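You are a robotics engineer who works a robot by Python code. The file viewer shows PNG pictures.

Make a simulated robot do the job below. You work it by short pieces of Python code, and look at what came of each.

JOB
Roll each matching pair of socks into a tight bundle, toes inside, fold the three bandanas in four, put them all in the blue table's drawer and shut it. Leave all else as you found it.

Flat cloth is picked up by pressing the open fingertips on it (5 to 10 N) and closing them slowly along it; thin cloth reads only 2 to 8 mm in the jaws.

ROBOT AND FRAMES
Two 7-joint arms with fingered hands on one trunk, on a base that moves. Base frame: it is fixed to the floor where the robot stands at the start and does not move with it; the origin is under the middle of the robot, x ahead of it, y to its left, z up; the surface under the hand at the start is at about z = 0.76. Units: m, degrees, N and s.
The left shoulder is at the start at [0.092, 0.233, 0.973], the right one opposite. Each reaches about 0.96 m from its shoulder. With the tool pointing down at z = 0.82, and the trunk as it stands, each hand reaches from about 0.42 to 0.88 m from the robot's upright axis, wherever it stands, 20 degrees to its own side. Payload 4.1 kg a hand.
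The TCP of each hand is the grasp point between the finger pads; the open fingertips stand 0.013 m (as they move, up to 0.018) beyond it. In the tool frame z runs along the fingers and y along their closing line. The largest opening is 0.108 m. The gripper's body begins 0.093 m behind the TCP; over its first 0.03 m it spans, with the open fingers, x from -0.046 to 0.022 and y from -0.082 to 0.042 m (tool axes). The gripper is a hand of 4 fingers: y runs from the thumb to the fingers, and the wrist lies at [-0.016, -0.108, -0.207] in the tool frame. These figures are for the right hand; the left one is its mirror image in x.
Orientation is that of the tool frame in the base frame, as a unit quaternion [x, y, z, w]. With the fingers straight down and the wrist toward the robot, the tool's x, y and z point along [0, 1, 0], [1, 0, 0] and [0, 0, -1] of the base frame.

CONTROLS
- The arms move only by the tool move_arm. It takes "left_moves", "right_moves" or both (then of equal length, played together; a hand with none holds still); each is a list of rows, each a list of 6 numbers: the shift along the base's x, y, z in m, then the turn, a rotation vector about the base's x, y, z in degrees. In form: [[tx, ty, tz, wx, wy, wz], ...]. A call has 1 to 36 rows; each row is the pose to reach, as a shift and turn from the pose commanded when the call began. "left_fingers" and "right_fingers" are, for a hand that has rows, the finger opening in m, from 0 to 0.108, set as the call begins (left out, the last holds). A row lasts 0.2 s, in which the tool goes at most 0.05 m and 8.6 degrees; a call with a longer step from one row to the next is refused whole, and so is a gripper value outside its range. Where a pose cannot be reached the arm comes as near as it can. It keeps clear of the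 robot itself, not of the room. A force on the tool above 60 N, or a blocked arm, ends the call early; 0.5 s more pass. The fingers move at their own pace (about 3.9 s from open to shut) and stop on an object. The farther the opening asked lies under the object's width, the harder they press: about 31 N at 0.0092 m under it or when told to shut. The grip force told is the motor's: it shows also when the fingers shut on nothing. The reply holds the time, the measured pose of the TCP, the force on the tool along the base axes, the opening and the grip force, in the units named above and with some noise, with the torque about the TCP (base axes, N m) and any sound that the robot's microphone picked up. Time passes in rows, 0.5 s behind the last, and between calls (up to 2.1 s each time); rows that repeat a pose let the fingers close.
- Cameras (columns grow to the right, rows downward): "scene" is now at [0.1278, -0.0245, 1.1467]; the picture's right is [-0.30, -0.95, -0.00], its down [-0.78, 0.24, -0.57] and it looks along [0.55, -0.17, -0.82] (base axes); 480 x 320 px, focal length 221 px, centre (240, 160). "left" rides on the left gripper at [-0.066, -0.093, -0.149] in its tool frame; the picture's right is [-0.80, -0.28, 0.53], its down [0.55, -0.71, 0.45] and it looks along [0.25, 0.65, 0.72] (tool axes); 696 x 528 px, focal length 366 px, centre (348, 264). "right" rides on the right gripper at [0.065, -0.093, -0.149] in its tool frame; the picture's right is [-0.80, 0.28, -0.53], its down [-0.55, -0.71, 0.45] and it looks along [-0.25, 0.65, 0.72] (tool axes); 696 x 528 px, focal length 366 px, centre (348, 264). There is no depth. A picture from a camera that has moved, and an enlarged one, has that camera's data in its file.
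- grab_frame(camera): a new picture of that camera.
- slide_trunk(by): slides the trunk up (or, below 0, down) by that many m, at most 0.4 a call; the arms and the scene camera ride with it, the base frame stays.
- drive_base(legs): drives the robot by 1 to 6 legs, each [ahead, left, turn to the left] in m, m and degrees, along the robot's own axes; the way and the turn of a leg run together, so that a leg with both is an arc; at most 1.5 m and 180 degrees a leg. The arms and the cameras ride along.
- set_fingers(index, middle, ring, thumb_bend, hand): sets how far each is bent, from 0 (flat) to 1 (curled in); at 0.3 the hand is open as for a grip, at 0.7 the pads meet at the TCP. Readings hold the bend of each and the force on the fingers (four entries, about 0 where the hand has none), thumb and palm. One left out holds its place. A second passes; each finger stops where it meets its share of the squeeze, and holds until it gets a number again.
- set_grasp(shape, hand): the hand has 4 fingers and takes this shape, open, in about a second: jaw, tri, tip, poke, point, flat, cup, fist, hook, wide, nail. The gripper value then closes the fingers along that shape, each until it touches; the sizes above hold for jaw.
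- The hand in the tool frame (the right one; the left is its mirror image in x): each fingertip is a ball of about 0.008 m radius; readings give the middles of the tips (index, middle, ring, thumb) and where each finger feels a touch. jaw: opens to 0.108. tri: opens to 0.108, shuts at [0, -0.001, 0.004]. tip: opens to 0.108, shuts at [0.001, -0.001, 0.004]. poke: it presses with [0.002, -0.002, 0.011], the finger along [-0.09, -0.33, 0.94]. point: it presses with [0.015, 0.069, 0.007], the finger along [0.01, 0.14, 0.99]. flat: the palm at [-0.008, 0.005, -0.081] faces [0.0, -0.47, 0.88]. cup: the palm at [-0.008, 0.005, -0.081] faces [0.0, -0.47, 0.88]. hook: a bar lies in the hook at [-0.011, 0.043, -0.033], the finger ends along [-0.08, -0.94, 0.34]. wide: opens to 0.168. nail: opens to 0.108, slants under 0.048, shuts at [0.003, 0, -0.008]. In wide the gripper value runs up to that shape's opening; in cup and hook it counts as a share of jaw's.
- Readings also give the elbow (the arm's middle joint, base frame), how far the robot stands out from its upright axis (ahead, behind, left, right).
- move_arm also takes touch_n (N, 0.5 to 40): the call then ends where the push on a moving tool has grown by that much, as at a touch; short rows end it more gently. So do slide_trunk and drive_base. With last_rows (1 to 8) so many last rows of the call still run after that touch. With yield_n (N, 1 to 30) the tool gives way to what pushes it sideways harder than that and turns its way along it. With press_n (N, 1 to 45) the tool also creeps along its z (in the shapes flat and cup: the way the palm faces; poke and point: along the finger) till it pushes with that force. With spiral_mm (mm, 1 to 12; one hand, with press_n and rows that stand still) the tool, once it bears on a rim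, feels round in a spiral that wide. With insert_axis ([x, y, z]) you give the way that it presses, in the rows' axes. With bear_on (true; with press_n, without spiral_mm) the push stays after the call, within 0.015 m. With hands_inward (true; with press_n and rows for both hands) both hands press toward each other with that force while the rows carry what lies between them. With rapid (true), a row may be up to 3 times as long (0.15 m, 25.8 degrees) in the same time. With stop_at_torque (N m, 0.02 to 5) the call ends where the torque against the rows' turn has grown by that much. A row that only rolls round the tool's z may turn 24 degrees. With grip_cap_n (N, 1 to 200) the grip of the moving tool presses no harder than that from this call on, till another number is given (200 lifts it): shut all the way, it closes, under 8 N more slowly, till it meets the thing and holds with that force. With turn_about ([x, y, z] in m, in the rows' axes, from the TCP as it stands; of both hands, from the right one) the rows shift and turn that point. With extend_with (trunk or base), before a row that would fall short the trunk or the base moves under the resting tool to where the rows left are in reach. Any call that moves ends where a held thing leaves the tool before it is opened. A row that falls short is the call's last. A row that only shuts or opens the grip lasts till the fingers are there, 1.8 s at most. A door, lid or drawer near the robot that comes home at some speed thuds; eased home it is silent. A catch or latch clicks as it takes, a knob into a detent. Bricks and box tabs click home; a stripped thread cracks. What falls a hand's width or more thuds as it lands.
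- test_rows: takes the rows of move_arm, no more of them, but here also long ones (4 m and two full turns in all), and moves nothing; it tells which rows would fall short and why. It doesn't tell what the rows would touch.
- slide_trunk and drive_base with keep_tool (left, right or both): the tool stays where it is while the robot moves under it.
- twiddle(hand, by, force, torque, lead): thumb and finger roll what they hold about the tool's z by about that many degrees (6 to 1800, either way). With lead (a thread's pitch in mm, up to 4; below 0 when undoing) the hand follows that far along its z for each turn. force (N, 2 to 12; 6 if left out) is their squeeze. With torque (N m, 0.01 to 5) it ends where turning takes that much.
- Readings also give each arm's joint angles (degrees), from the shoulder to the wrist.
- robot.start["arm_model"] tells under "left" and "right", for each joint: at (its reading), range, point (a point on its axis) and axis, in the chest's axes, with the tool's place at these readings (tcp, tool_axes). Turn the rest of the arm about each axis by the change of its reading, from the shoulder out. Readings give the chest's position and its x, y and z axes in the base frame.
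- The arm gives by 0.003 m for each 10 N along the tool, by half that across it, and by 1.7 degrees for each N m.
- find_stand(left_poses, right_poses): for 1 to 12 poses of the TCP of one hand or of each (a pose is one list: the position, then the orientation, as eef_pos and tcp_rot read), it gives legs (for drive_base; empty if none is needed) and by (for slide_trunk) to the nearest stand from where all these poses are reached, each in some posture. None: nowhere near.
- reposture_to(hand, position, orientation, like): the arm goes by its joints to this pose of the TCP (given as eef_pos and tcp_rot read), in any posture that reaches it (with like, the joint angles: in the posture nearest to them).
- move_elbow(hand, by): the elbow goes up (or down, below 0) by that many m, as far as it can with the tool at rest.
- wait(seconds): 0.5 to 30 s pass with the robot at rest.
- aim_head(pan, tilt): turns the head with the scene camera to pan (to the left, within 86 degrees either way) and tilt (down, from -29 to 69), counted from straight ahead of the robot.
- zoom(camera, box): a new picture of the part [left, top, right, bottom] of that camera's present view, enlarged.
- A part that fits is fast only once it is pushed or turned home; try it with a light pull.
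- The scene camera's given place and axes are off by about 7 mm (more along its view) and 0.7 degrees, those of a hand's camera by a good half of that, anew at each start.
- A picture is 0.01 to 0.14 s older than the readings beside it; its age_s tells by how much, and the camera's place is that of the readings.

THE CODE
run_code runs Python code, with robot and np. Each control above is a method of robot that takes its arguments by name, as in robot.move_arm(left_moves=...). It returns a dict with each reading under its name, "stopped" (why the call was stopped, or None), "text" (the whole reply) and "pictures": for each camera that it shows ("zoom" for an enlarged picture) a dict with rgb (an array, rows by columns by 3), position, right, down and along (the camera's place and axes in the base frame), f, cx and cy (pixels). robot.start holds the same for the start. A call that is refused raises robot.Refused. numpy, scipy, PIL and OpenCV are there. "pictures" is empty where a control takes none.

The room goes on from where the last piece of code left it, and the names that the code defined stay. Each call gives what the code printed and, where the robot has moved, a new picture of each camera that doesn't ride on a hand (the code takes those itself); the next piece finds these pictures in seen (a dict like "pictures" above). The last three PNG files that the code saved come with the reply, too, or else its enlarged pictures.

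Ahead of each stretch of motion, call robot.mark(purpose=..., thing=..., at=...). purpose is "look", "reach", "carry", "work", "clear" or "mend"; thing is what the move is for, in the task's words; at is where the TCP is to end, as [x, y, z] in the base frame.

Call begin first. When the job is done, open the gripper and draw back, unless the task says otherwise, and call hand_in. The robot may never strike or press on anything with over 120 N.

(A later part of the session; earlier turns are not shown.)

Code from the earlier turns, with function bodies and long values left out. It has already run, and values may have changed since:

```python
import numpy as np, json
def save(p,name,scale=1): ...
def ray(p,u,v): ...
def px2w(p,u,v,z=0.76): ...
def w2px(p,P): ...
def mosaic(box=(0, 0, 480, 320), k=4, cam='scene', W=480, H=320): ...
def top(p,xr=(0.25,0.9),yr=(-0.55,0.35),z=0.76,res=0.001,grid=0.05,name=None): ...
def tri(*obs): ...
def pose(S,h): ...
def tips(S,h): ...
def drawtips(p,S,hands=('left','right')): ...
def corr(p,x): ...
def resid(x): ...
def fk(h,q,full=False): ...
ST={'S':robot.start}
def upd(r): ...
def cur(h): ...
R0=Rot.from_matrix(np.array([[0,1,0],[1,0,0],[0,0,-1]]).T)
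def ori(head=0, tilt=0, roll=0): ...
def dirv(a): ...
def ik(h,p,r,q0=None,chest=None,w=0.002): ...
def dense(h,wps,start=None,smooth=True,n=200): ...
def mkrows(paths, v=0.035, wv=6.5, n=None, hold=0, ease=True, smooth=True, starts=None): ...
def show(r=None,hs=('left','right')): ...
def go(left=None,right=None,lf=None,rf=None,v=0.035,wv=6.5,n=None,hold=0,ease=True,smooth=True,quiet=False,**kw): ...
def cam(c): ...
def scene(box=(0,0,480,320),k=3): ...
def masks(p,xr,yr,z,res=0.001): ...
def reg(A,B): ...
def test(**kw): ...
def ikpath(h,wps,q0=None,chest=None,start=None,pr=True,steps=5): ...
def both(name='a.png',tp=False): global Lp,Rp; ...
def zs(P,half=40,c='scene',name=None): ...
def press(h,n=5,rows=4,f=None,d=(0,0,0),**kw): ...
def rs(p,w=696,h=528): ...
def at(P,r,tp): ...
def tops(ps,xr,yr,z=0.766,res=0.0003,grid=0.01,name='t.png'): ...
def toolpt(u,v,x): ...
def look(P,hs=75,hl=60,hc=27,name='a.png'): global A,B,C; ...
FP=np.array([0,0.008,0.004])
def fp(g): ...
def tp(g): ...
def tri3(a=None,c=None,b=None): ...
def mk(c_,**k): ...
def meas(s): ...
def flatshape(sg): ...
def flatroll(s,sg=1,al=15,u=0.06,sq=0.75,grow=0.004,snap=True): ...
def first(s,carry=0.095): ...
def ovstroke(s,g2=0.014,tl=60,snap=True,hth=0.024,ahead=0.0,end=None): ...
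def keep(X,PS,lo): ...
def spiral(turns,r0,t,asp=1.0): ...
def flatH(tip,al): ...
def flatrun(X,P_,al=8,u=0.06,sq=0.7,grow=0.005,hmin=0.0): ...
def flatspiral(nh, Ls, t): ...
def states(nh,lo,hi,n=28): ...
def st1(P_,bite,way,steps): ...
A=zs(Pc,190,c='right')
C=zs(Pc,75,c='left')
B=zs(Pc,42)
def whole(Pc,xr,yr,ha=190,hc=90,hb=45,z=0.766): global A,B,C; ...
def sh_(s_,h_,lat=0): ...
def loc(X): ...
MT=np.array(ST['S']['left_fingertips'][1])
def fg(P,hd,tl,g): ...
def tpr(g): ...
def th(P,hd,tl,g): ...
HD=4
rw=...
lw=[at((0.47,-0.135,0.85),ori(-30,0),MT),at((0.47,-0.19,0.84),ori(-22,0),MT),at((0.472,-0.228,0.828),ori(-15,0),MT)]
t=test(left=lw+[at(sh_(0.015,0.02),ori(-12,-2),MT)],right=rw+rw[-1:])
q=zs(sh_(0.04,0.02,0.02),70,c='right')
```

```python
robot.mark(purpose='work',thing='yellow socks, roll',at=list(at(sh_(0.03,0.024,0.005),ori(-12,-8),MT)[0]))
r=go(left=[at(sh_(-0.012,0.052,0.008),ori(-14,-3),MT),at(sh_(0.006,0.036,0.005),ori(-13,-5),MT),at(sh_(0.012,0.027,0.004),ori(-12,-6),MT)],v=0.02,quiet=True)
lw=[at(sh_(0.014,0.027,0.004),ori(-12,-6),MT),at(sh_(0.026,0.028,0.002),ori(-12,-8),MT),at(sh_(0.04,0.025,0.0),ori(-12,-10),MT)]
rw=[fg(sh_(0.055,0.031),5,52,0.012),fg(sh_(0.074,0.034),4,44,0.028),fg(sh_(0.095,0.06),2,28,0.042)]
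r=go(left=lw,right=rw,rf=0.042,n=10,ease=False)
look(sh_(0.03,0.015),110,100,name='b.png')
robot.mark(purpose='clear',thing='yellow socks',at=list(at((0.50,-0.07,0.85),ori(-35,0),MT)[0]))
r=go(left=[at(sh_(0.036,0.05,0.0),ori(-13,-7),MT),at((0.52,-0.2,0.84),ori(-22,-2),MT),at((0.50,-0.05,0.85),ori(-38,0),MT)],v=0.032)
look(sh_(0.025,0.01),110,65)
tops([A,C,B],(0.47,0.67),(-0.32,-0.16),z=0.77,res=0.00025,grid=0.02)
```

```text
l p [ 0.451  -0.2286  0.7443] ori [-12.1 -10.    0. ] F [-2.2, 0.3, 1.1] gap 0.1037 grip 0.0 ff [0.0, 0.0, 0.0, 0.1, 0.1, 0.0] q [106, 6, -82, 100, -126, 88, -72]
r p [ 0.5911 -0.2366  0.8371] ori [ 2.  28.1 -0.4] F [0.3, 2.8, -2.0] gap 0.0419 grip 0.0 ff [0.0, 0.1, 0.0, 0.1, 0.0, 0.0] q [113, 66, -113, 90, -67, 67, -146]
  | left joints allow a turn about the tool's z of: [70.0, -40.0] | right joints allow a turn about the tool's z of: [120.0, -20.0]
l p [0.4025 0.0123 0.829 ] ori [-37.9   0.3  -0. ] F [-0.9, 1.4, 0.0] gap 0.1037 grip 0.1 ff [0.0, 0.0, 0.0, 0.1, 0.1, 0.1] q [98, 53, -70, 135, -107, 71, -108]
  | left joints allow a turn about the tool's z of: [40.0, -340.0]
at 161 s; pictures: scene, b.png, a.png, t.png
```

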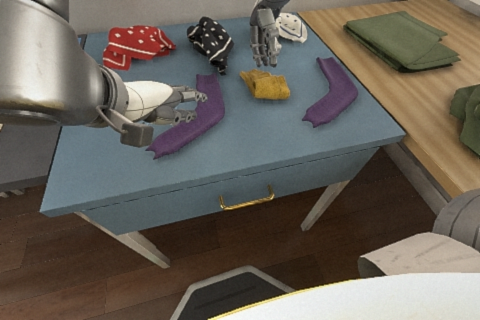

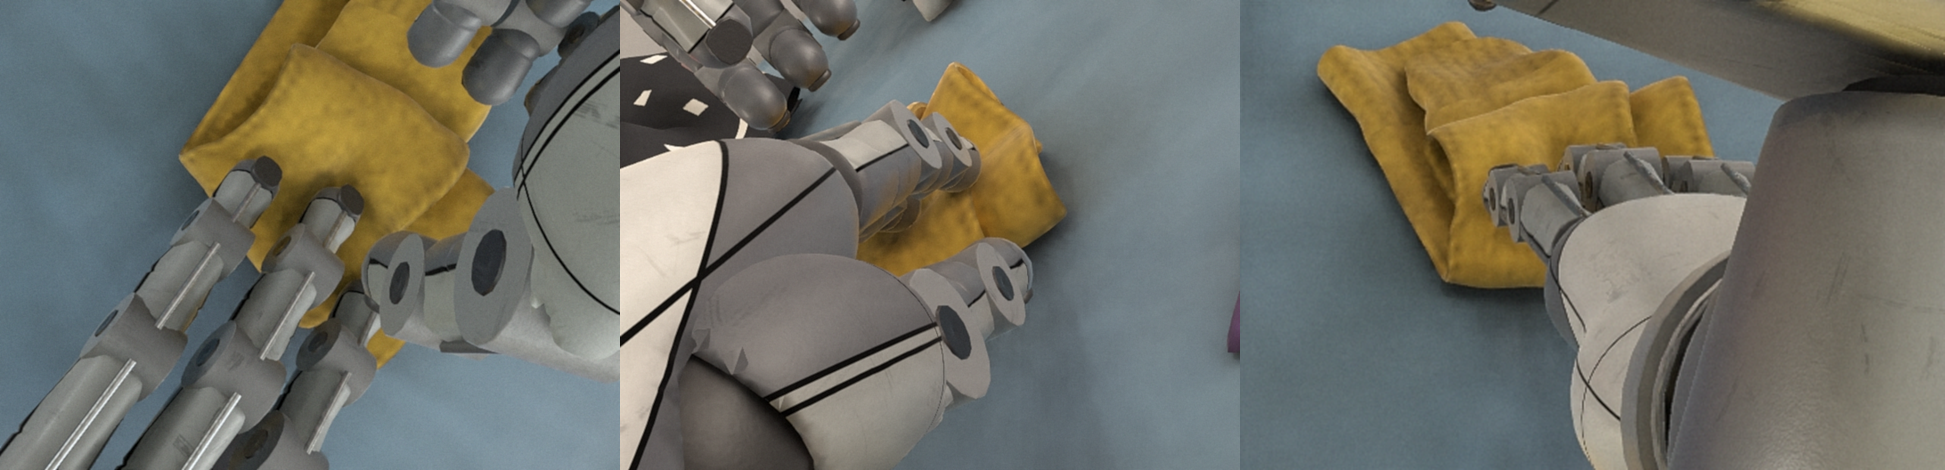

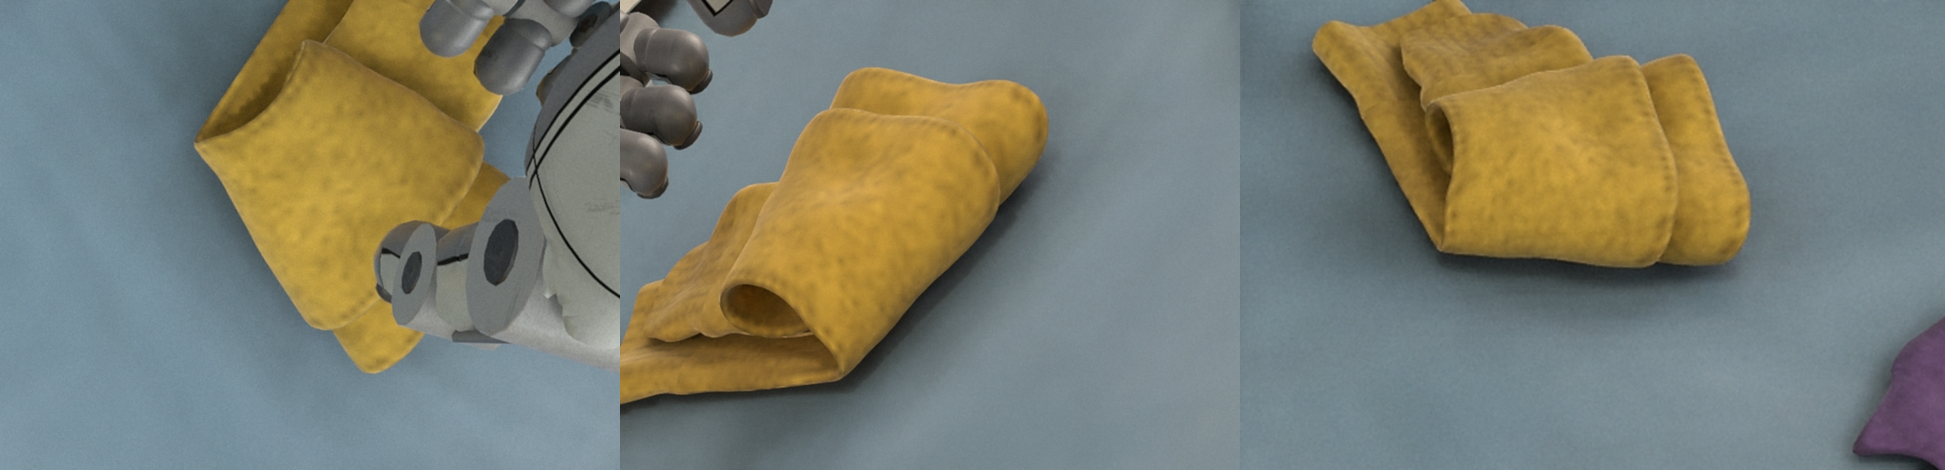

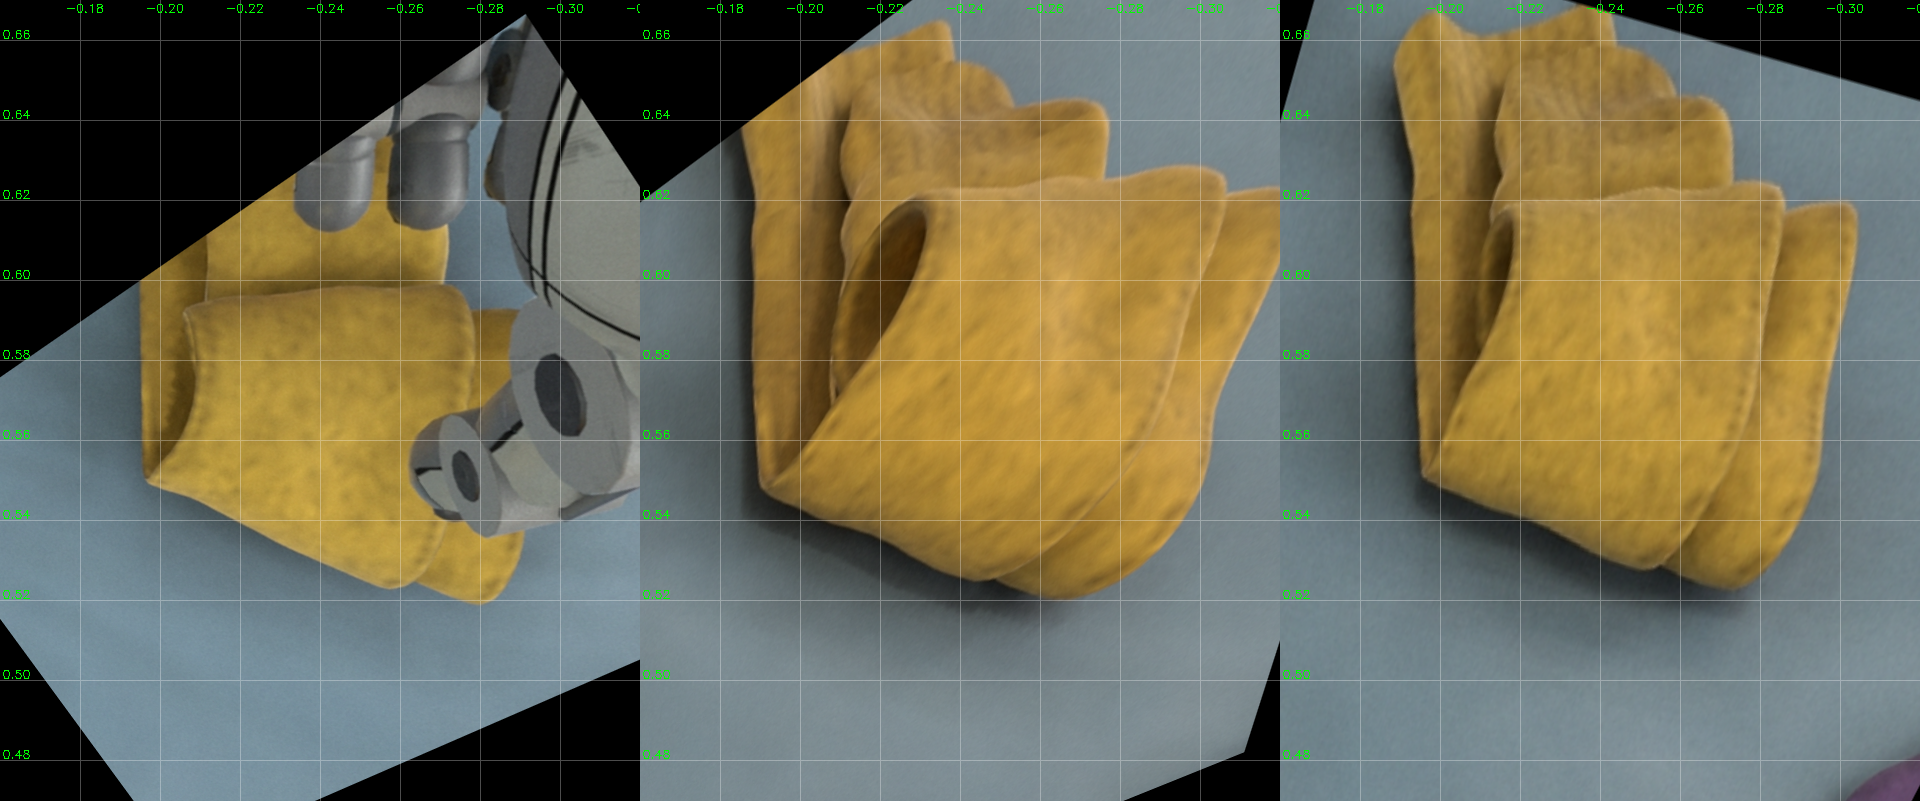

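```python
HD=-10; d=dirv(HD); O=np.array([0.532,-0.245,0.760])
TL=-24
w1=[th(sh_(0.005,0.075,0.002),-5,2,0.042),th(sh_(-0.018,0.04,0.002),HD,-20,0.042),th(sh_(-0.015,0.0108,0.002),HD,TL,0.042)]
w2=[th(sh_(0.02,0.0108,0.002),HD,-30,0.006)]
t=test(right=w1+w2)
if 'every row' in t['text']:
    robot.mark(purpose='reach',thing='yellow socks, roll',at=list(w1[-1][0]))
    r=go(right=w1,rf=0.042,v=0.025,wv=7.5); print([loc(t) for t in tips(ST['S'],'right')])
    look(sh_(0.025,0.01),110,60,name='b.png')
    robot.mark(purpose='work',thing='yellow socks, roll',at=list(w2[-1][0]))
    r=go(right=w2,rf=0.0,n=7,hold=2,ease=False,grip_cap_n=12); print([loc(t) for t in tips(ST['S'],'right')])
    look(sh_(0.03,0.015),110,60)
```

```text
every row is in reach
right fingertips at the last pose, as now bent (base frame): [[0.588, -0.241, 0.79], [0.584, -0.26, 0.79], [0.58, -0.276, 0.794], [0.536, -0.243, 0.762]]
r p [ 0.5427 -0.2423  0.7862] ori [-10.  -23.9   0.3] F [-0.1, 1.7, 2.5] gap 0.042 grip 0.0 ff [0.1, 0.0, 0.0, 0.1, 0.0, 0.1] q [114, 69, -116, 141, -147, 78, -59]
  | right joints allow a turn about the tool's z of: [280.0, -70.0]
[array([0.0371, 0.0342, 0.0137]), array([ 0.0373,  0.0337, -0.0058]), array([ 0.0364,  0.0381, -0.0225]), array([-0.0148,  0.0119,  0.0029])]
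r p [ 0.5596 -0.2455  0.7812] ori [ -9.7 -30.4  -0. ] F [-3.6, 1.7, 9.2] gap 0.0028 grip 12.1 ff [0.0, 0.0, 0.2, 0.0, 0.5, 0.0] q [110, 66, -117, 142, -157, 84, -55]
  | right joints allow a turn about the tool's z of: [290.0, -80.0]
[array([0.0367, 0.0211, 0.0132]), array([ 0.0376,  0.0219, -0.0055]), array([ 0.0276,  0.021 , -0.0232]), array([0.0169, 0.0108, 0.0044])]
at 166 s; pictures: scene, b.png, a.png
```

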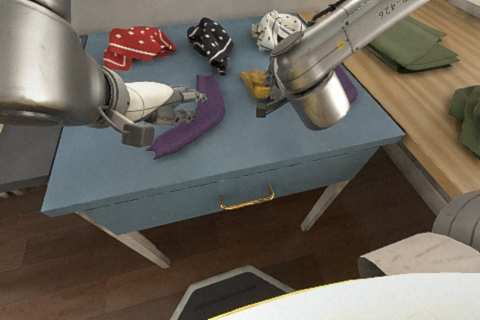

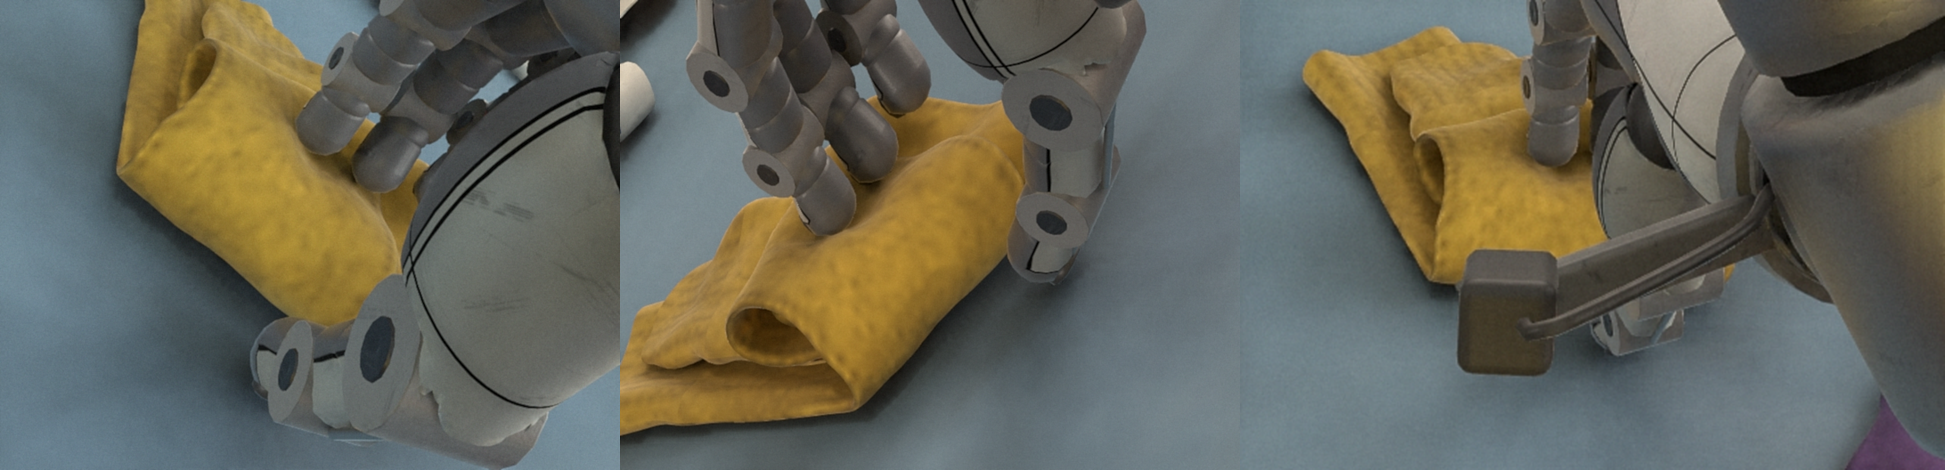

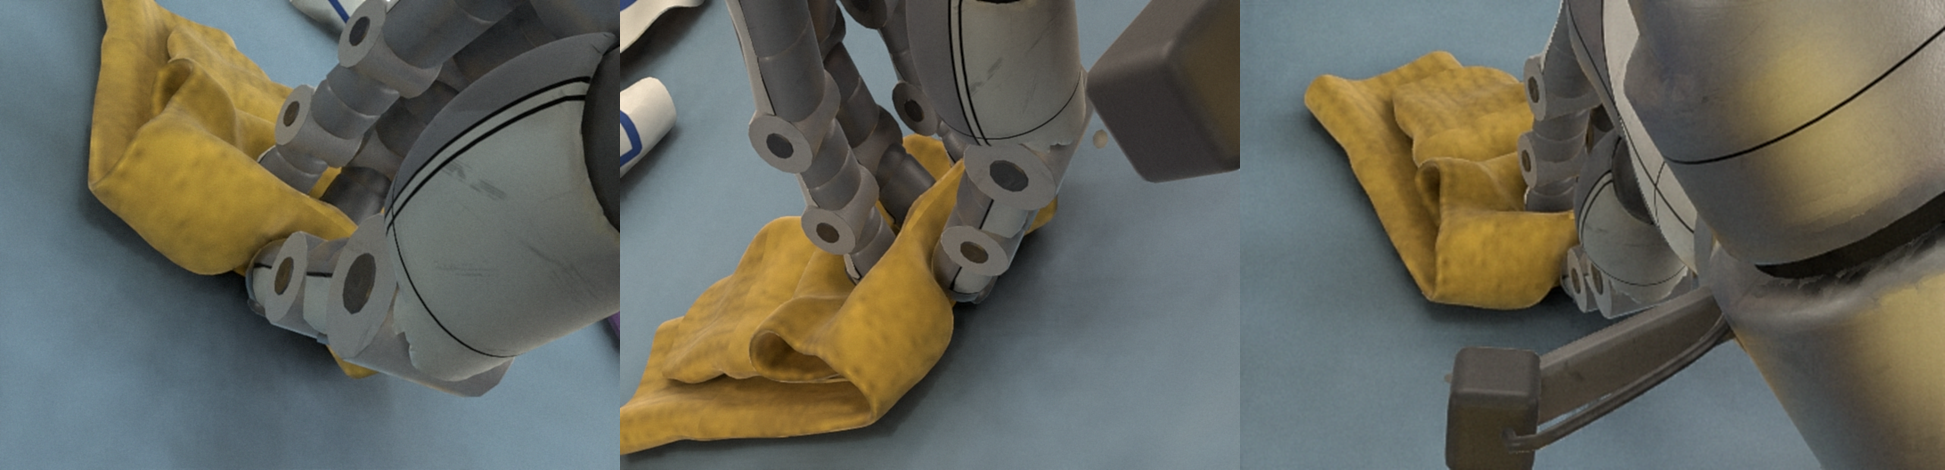

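```python
print(ST['S'].keys())
look(np.array([0.57,-0.245,0.775]))
```

```text
dict_keys(['stopped', 'text', 't', 'left_eef_pos', 'left_tcp_rot', 'left_wrist_force', 'left_mean force', 'left_wrist_torque', 'left_finger_gap', 'left_grip_force', 'left_shape', 'left_bend', 'left_finger forces', 'left_fingertips', 'left_joint angles', 'left_elbow', 'right_eef_pos', 'right_tcp_rot', 'right_wrist_force', 'right_mean force', 'right_wrist_torque', 'right_finger_gap', 'right_grip_force', 'right_shape', 'right_bend', 'right_finger forces', 'right_fingertips', 'right_touch', 'right_joint angles', 'right_elbow', "right joints allow a turn about the tool's z of", 'trunk travel left (down, up)', 'robot x, y, heading', 'stands out', 'chest position', 'chest axes', 'head pan, tilt', 'pictures'])
at 167 s; pictures: a.png
```

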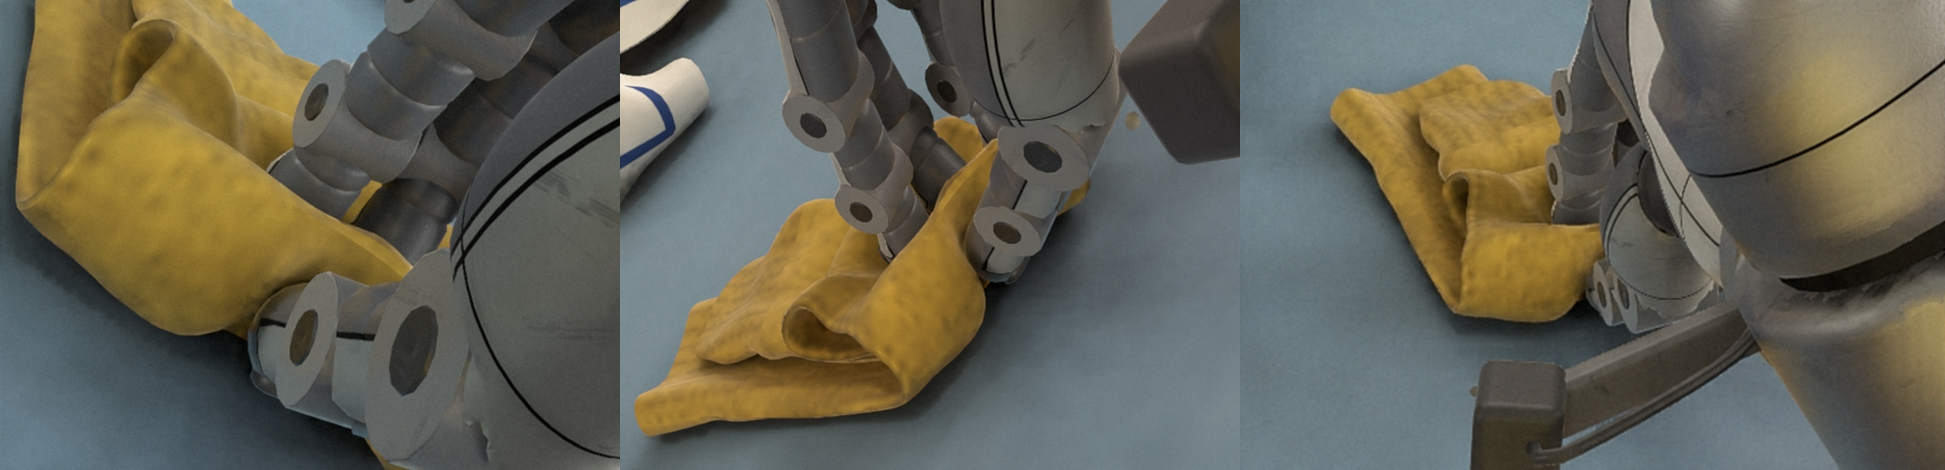

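```python
p,r=cur('right'); F0=p+r.apply(FP); print(F0, loc(F0))
wps=[at(F0+np.array([0.004,0.001,0.018]),ori(-7,-8),FP),
     at(F0+np.array([0.012,0.004,0.031]),ori(-2,18),FP),
     at(F0+np.array([0.022,0.007,0.036]),ori(2,38),FP)]
t=test(right=wps); print(t['text'][:200])
robot.mark(purpose='work',thing='yellow socks',at=[float(x) for x in wps[-1][0]])
r=go(right=wps)
look(np.array([0.60,-0.24,0.79]),hs=110)
```

```text
[ 0.5684 -0.247   0.7818] [0.0362 0.0218 0.0043]
every row is in reach
right fingertips at the last pose, as now bent (base frame): [[0.591, -0.231, 0.814], [0.592, -0.249, 0.814], [0.588, -0.267, 0.822], [0.574, -0.241, 0.83]]
every row is in reach
right fingertips at the last pose, as now bent (base frame): [[0.591, -0.231, 0.814], [0.592, -0.249, 0.814], [0.588, -0.267, 0.822], [0.574, -0.241, 0.83]]
r p [ 0.5874 -0.2403  0.8235] ori [ 1.5 38.2 -0.6] F [-1.5, 3.3, -2.6] gap 0.0 grip 11.9 ff [0.0, 0.0, 0.0, 0.0, 0.0, 0.0] q [112, 62, -119, 83, -57, 72, -153]
  | right joints allow a turn about the tool's z of: [100.0, -20.0]
at 170 s; pictures: scene, a.png
```

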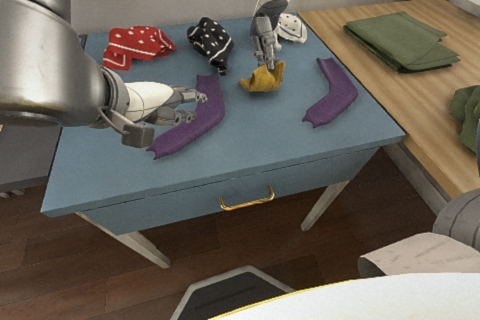

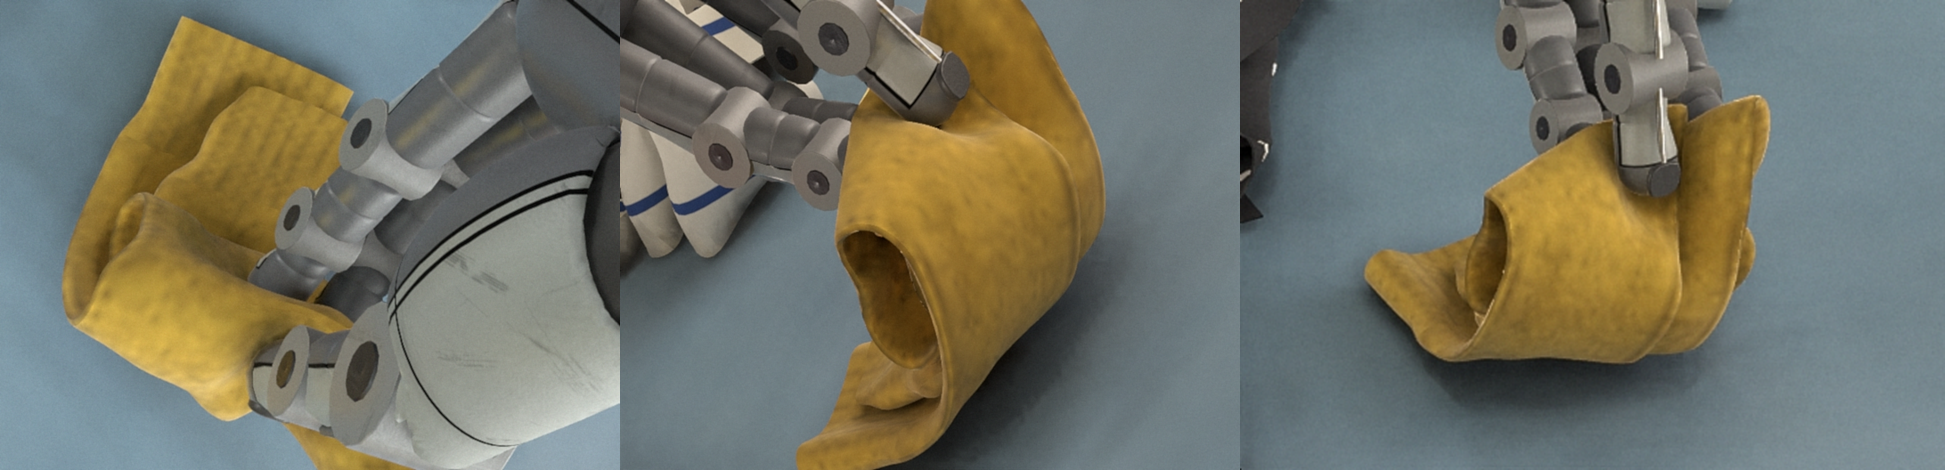

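```python
whole(np.array([0.61,-0.24,0.78]),(0.54,0.70),(-0.32,-0.16),ha=150,hc=80,hb=30,z=0.764)
```

```text
at 170 s; pictures: a.png, t.png
```

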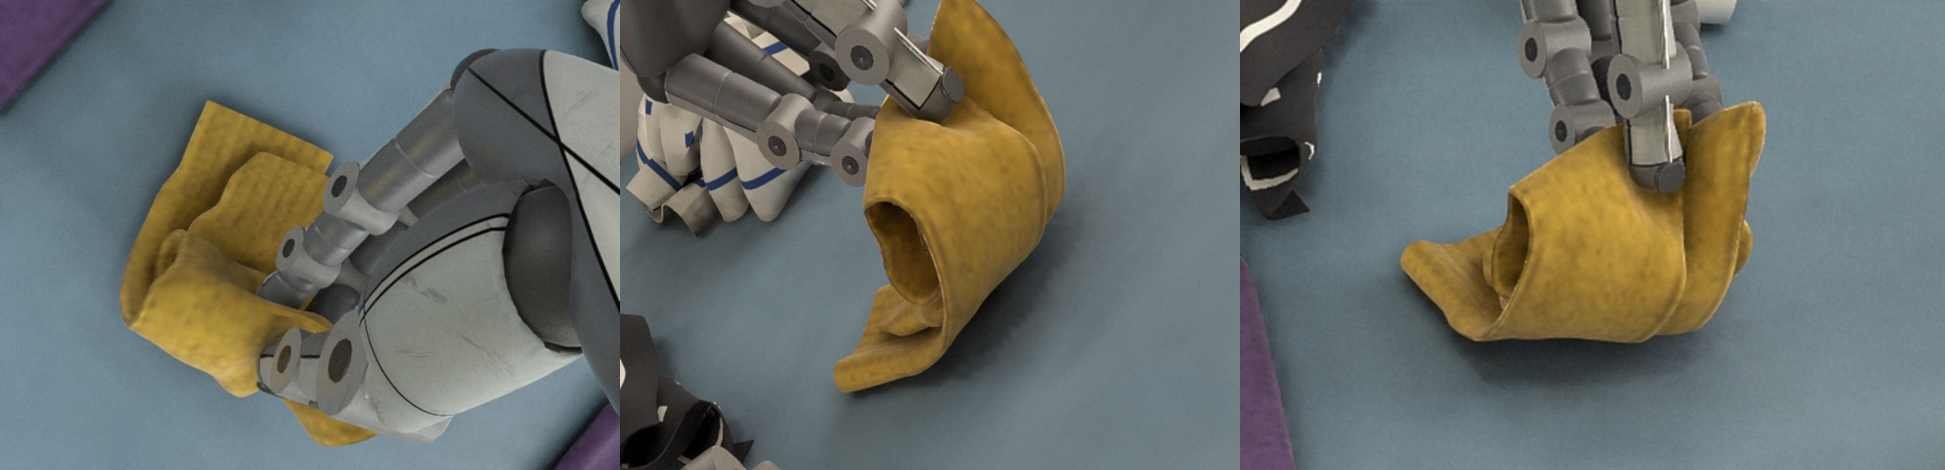

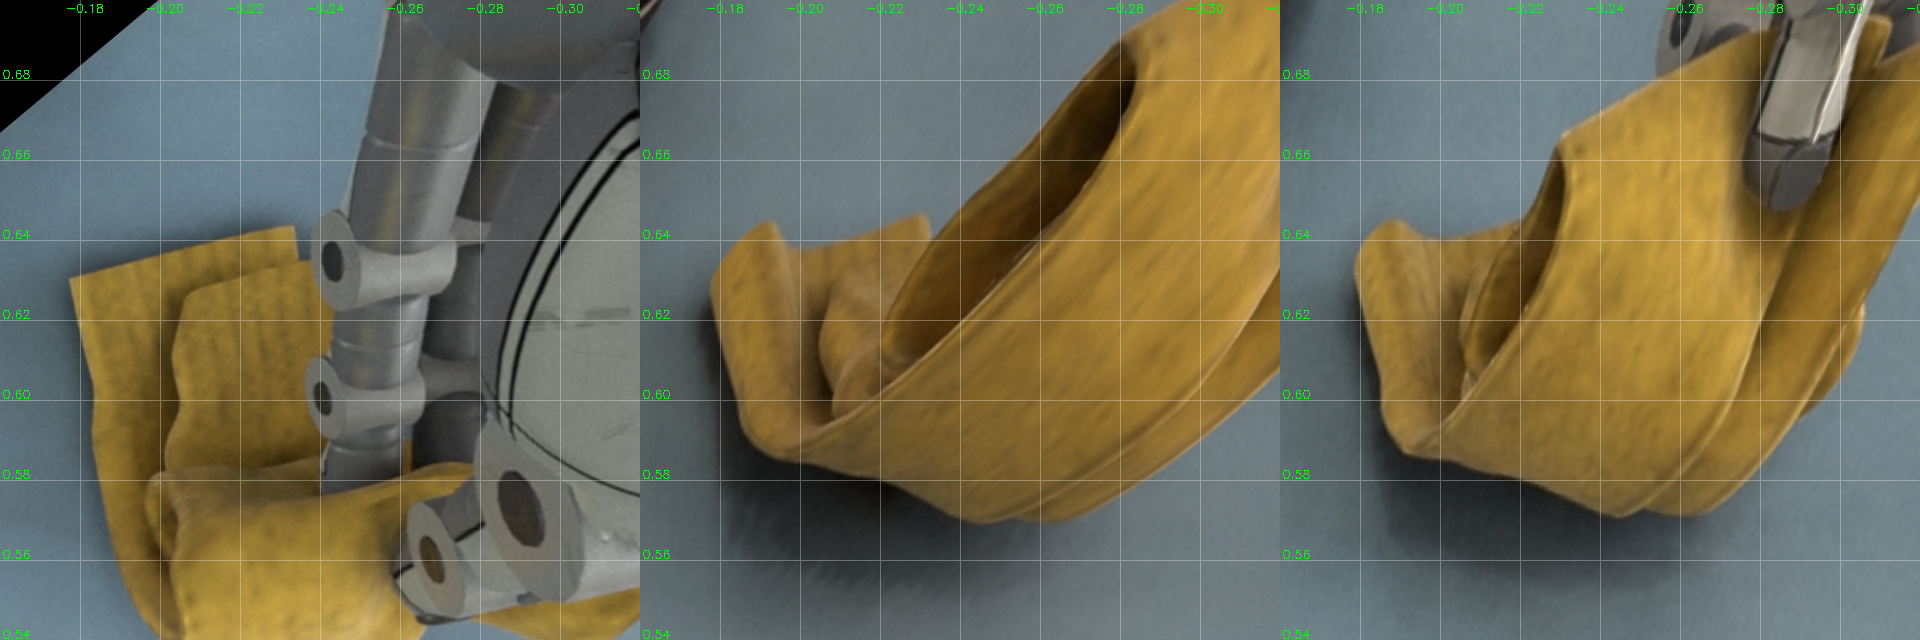

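```python
p,r=cur('right'); F0=p+r.apply(FP); print(F0)
wr=[at([0.602,-0.235,0.807],ori(5,45),FP),
    at([0.618,-0.230,0.799],ori(7,51),FP),
    at([0.632,-0.227,0.794],ori(8,55),FP)]
pl,rl=cur('left'); print(pl+rl.apply(MT))
wl=[at([0.515,-0.11,0.835],ori(-34,-8),MT),at([0.525,-0.165,0.815],ori(-30,-8),MT),at([0.535,-0.205,0.800],ori(-26,-8),MT)]
print((rl*R0.inv()).as_euler('ZYX',degrees=True))
t=test(right=wr,left=wl); print(t['text'][:600])
```

```text
[ 0.5912 -0.2402  0.8154]
[ 0.5004 -0.0492  0.8496]
[-37.7924   0.2562  -0.0021]
every row is in reach
left fingertips at the last pose, as now bent (base frame): [[0.513, -0.221, 0.804], [0.533, -0.205, 0.8], [0.535, -0.18, 0.803], [0.467, -0.201, 0.8]]
right fingertips at the last pose, as now bent (base frame): [[0.629, -0.219, 0.796], [0.631, -0.236, 0.795], [0.634, -0.254, 0.803], [0.619, -0.229, 0.813]]
every row is in reach
left fingertips at the last pose, as now bent (base frame): [[0.513, -0.221, 0.804], [0.533, -0.205, 0.8], [0.535, -0.18, 0.803], [0.467, -0.201, 0.8]]
right fingertips at the last pose, as now bent (base frame): [[0.629, -0.219, 0.796], [0.631, -0.236, 0.795], [0.634, -0.254, 0.803], [0.619, -0.229, 0.813]]
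at 170 s; pictures: scene
```

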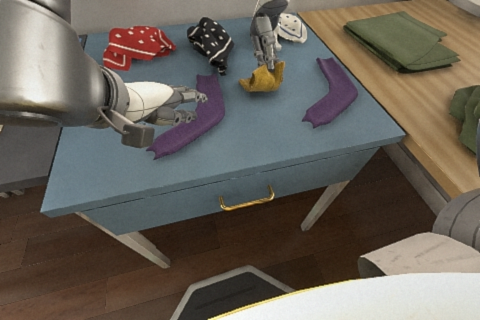

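```python
wl=[at([0.505,-0.07,0.845],ori(-37,-2),MT),at([0.512,-0.10,0.835],ori(-36,-5),MT),at([0.52,-0.13,0.825],ori(-35,-7),MT)]
robot.mark(purpose='work',thing='yellow socks',at=[float(x) for x in wr[-1][0]])
r=go(right=wr,left=wl,v=0.02)
whole(np.array([0.61,-0.235,0.78]),(0.54,0.70),(-0.32,-0.16),ha=150,hc=80,hb=30,z=0.775)
```

```text
l p [ 0.4221 -0.0754  0.7901] ori [-35.1  -7.   -0.2] F [0.6, 1.5, 1.0] gap 0.1037 grip 0.1 ff [0.1, 0.0, 0.0, 0.1, 0.0, 0.0] q [97, 36, -74, 130, -124, 77, -94]
r p [ 0.6302 -0.2272  0.8025] ori [ 7.9 55.1 -0.1] F [-0.8, 3.5, -1.2] gap 0.0 grip 11.9 ff [0.0, 0.0, 0.1, 0.1, 0.0, 0.1] q [101, 46, -116, 54, -50, 92, -170]
  | left joints allow a turn about the tool's z of: [50.0, -300.0] | right joints allow a turn about the tool's z of: [80.0, 0.0]
at 172 s; pictures: scene, a.png, t.png
```

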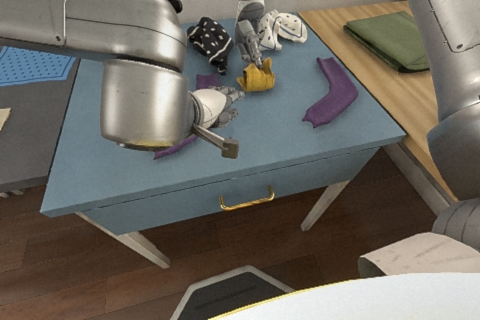

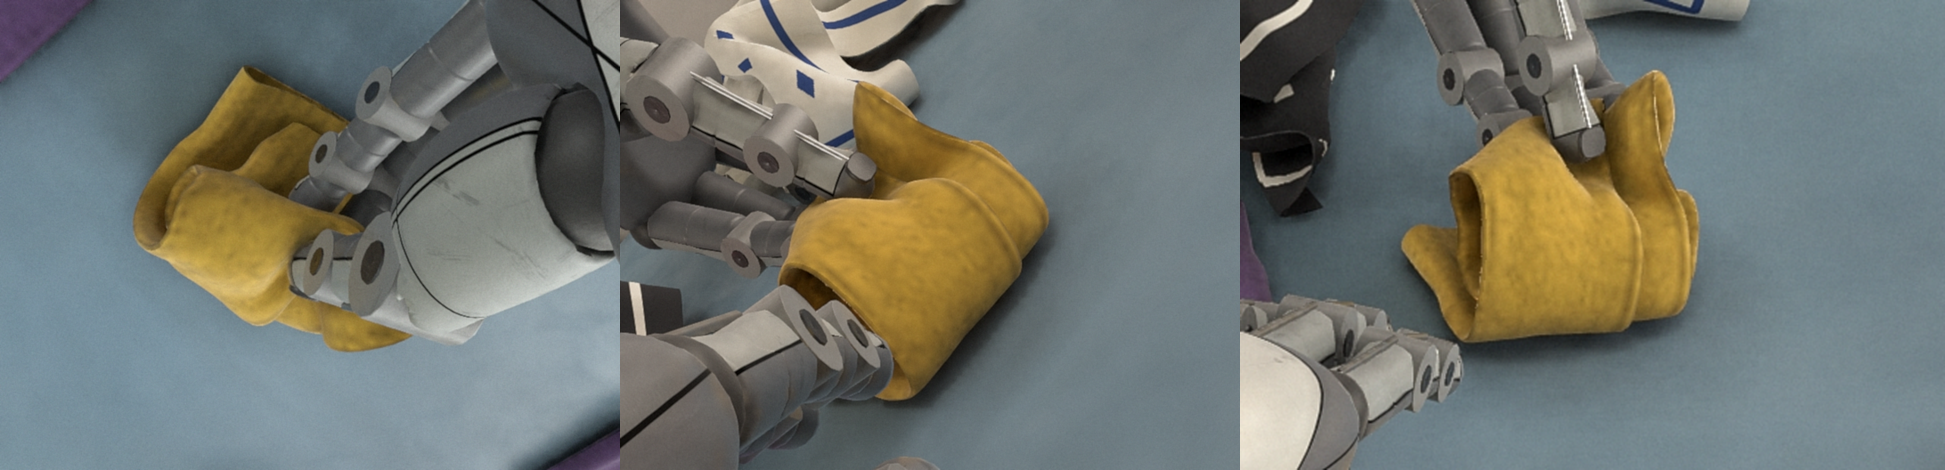

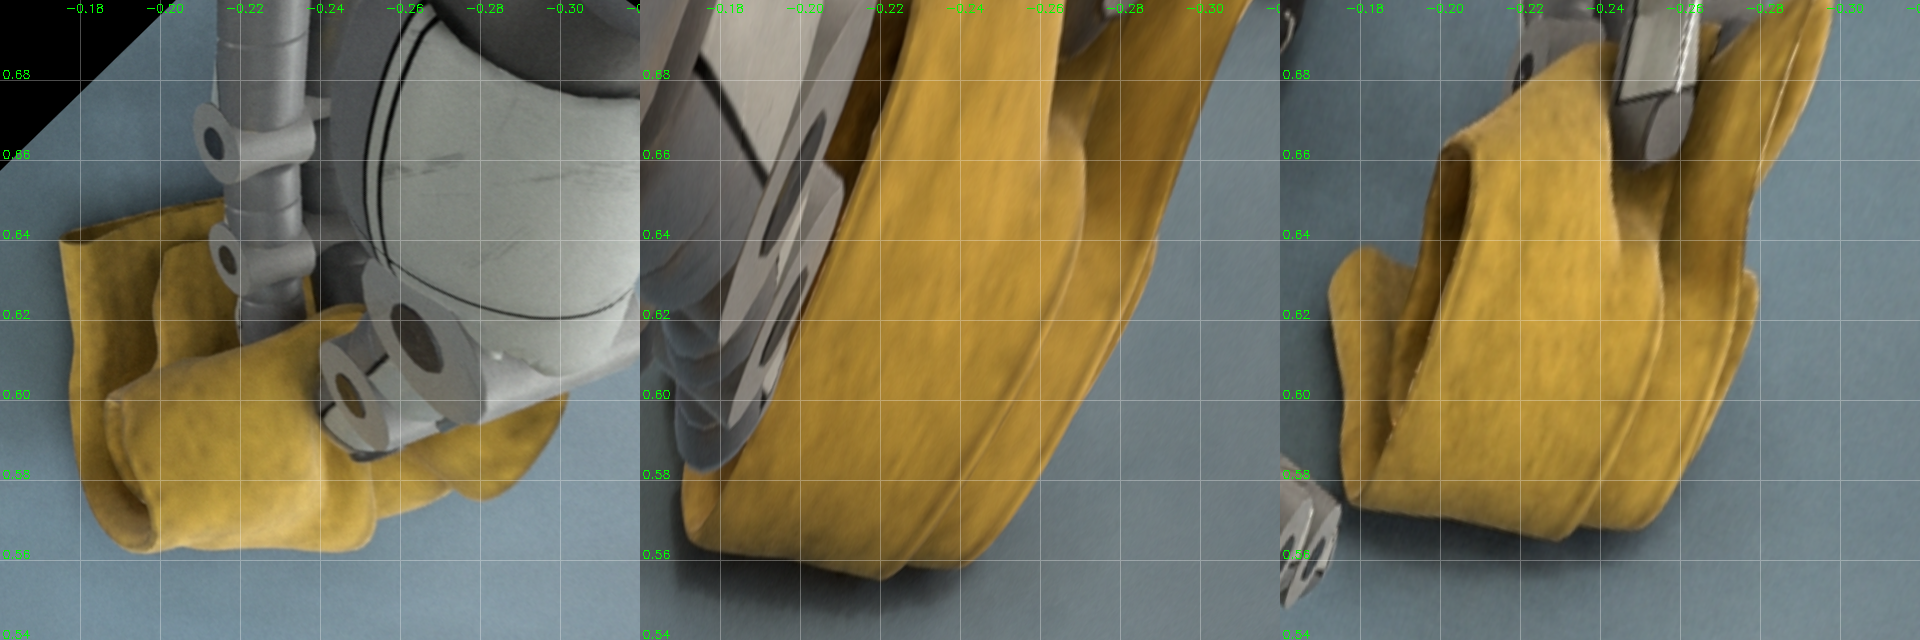

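```python
wl=[at([0.548,-0.185,0.820],ori(-20,-7),MT),at([0.578,-0.213,0.806],ori(-8,-7),MT),at([0.590,-0.215,0.789],ori(-6,-7),MT)]
t=test(left=wl); print(t['text'][:400])
if 'every row' in t['text']:
    robot.mark(purpose='reach',thing='yellow socks',at=[float(x) for x in wl[-1][0]])
    r=go(left=wl,v=0.03)
    print(tips(ST['S'],'left'))
    look(np.array([0.60,-0.225,0.785]),hs=120,hl=100,hc=30)
```

```text
every row is in reach
left fingertips at the last pose, as now bent (base frame): [[0.575, -0.237, 0.793], [0.588, -0.215, 0.789], [0.581, -0.191, 0.793], [0.524, -0.234, 0.79]]
every row is in reach
left fingertips at the last pose, as now bent (base frame): [[0.575, -0.237, 0.793], [0.588, -0.215, 0.789], [0.581, -0.191, 0.793], [0.524, -0.234, 0.79]]
l p [ 0.4773 -0.2142  0.7538] ori [-6.  -7.   0.2] F [-2.1, 0.7, 2.9] gap 0.1037 grip 0.0 ff [0.0, 0.1, 0.0, 0.0, 0.0, 0.0] q [101, 8, -77, 96, -126, 93, -77]
  | left joints allow a turn about the tool's z of: [70.0, -50.0]
[[ 0.5756 -0.2368  0.7934]
 [ 0.5884 -0.2146  0.7895]
 [ 0.5814 -0.1905  0.793 ]
 [ 0.5258 -0.2333  0.7898]]
at 175 s; pictures: scene, a.png
```

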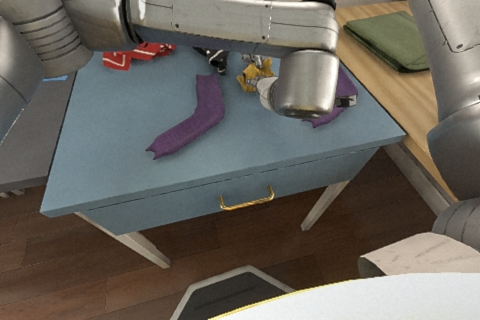

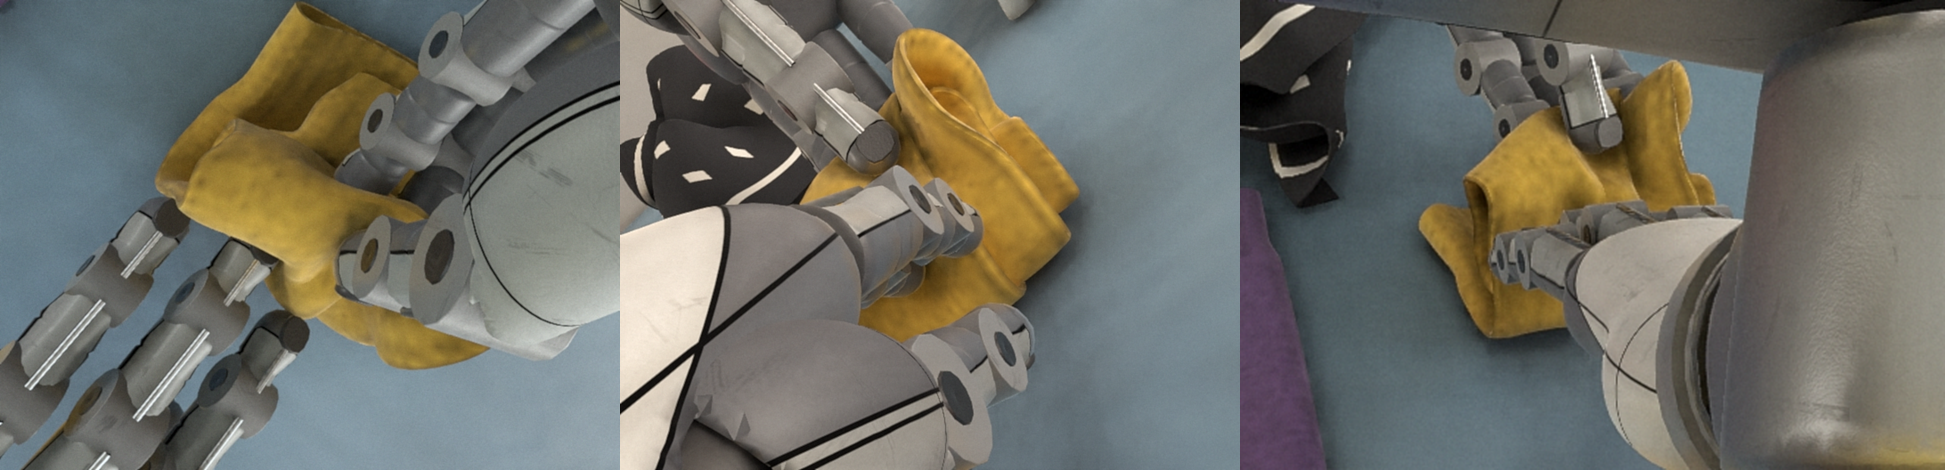

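```python
wr=[fg([0.634,-0.227,0.794],8,55,0.018),fg([0.642,-0.226,0.794],8,55,0.036),fg([0.668,-0.222,0.800],7,54,0.04),fg([0.69,-0.22,0.82],5,50,0.04)]
wl=[at([0.592,-0.215,0.787],ori(-6,-7),MT),at([0.595,-0.215,0.786],ori(-6,-7),MT),at([0.606,-0.214,0.786],ori(-5,-7),MT),at([0.614,-0.213,0.786],ori(-4,-7),MT)]
t=test(left=wl,right=wr); print(t['text'][:400])
if 'every row' in t['text']:
    robot.mark(purpose='work',thing='yellow socks',at=[float(x) for x in wl[-1][0]])
    r=go(left=wl,right=wr,rf=0.04,v=0.0075,ease=False)
    print(tips(ST['S'],'left'))
    whole(np.array([0.62,-0.225,0.78]),(0.54,0.70),(-0.32,-0.16),ha=150,hc=110,hb=30,z=0.775)
```

```text
every row is in reach
left fingertips at the last pose, as now bent (base frame): [[0.601, -0.236, 0.791], [0.613, -0.213, 0.785], [0.605, -0.189, 0.79], [0.55, -0.234, 0.787]]
right fingertips at the last pose, as now bent (base frame): [[0.673, -0.212, 0.838], [0.676, -0.231, 0.837], [0.677, -0.248, 0.844], [0.662, -0.222, 0.854]]
every row is in reach
left fingertips at the last pose, as now bent (base frame): [[0.601, -0.236, 0.791], [0.613, -0.213, 0.785], [0.605, -0.189, 0.79], [0.55, -0.234, 0.787]]
right fingertips at the last pose, as now bent (base frame): [[0.673, -0.212, 0.838], [0.676, -0.231, 0.837], [0.677, -0.248, 0.844], [0.662, -0.222, 0.854]]
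l p [ 0.5025 -0.2167  0.7507] ori [-4.3 -7.   0.2] F [-2.1, 0.2, 1.0] gap 0.1037 grip 0.2 ff [0.1, 0.0, 0.0, 0.0, 0.0, 0.1] q [101, 8, -78, 92, -126, 91, -79]
r p [ 0.6751 -0.2211  0.8446] ori [ 5.8 50.2  0.8] F [-0.6, 3.9, -2.4] gap 0.0405 grip 0.0 ff [0.0, 0.1, 0.1, 0.0, 0.1, 0.0] q [99, 42, -104, 40, -58, 99, -172]
  | left joints allow a turn about the tool's z of: [70.0, -50.0] | right joints allow a turn about the tool's z of: [50.0, 0.0]
[[ 0.6014 -0.2364  0.7904]
 [ 0.6147 -0.213   0.785 ]
 [ 0.6058 -0.1899  0.79  ]
 [ 0.5515 -0.2343  0.7868]]
at 178 s; pictures: scene, a.png, t.png
```

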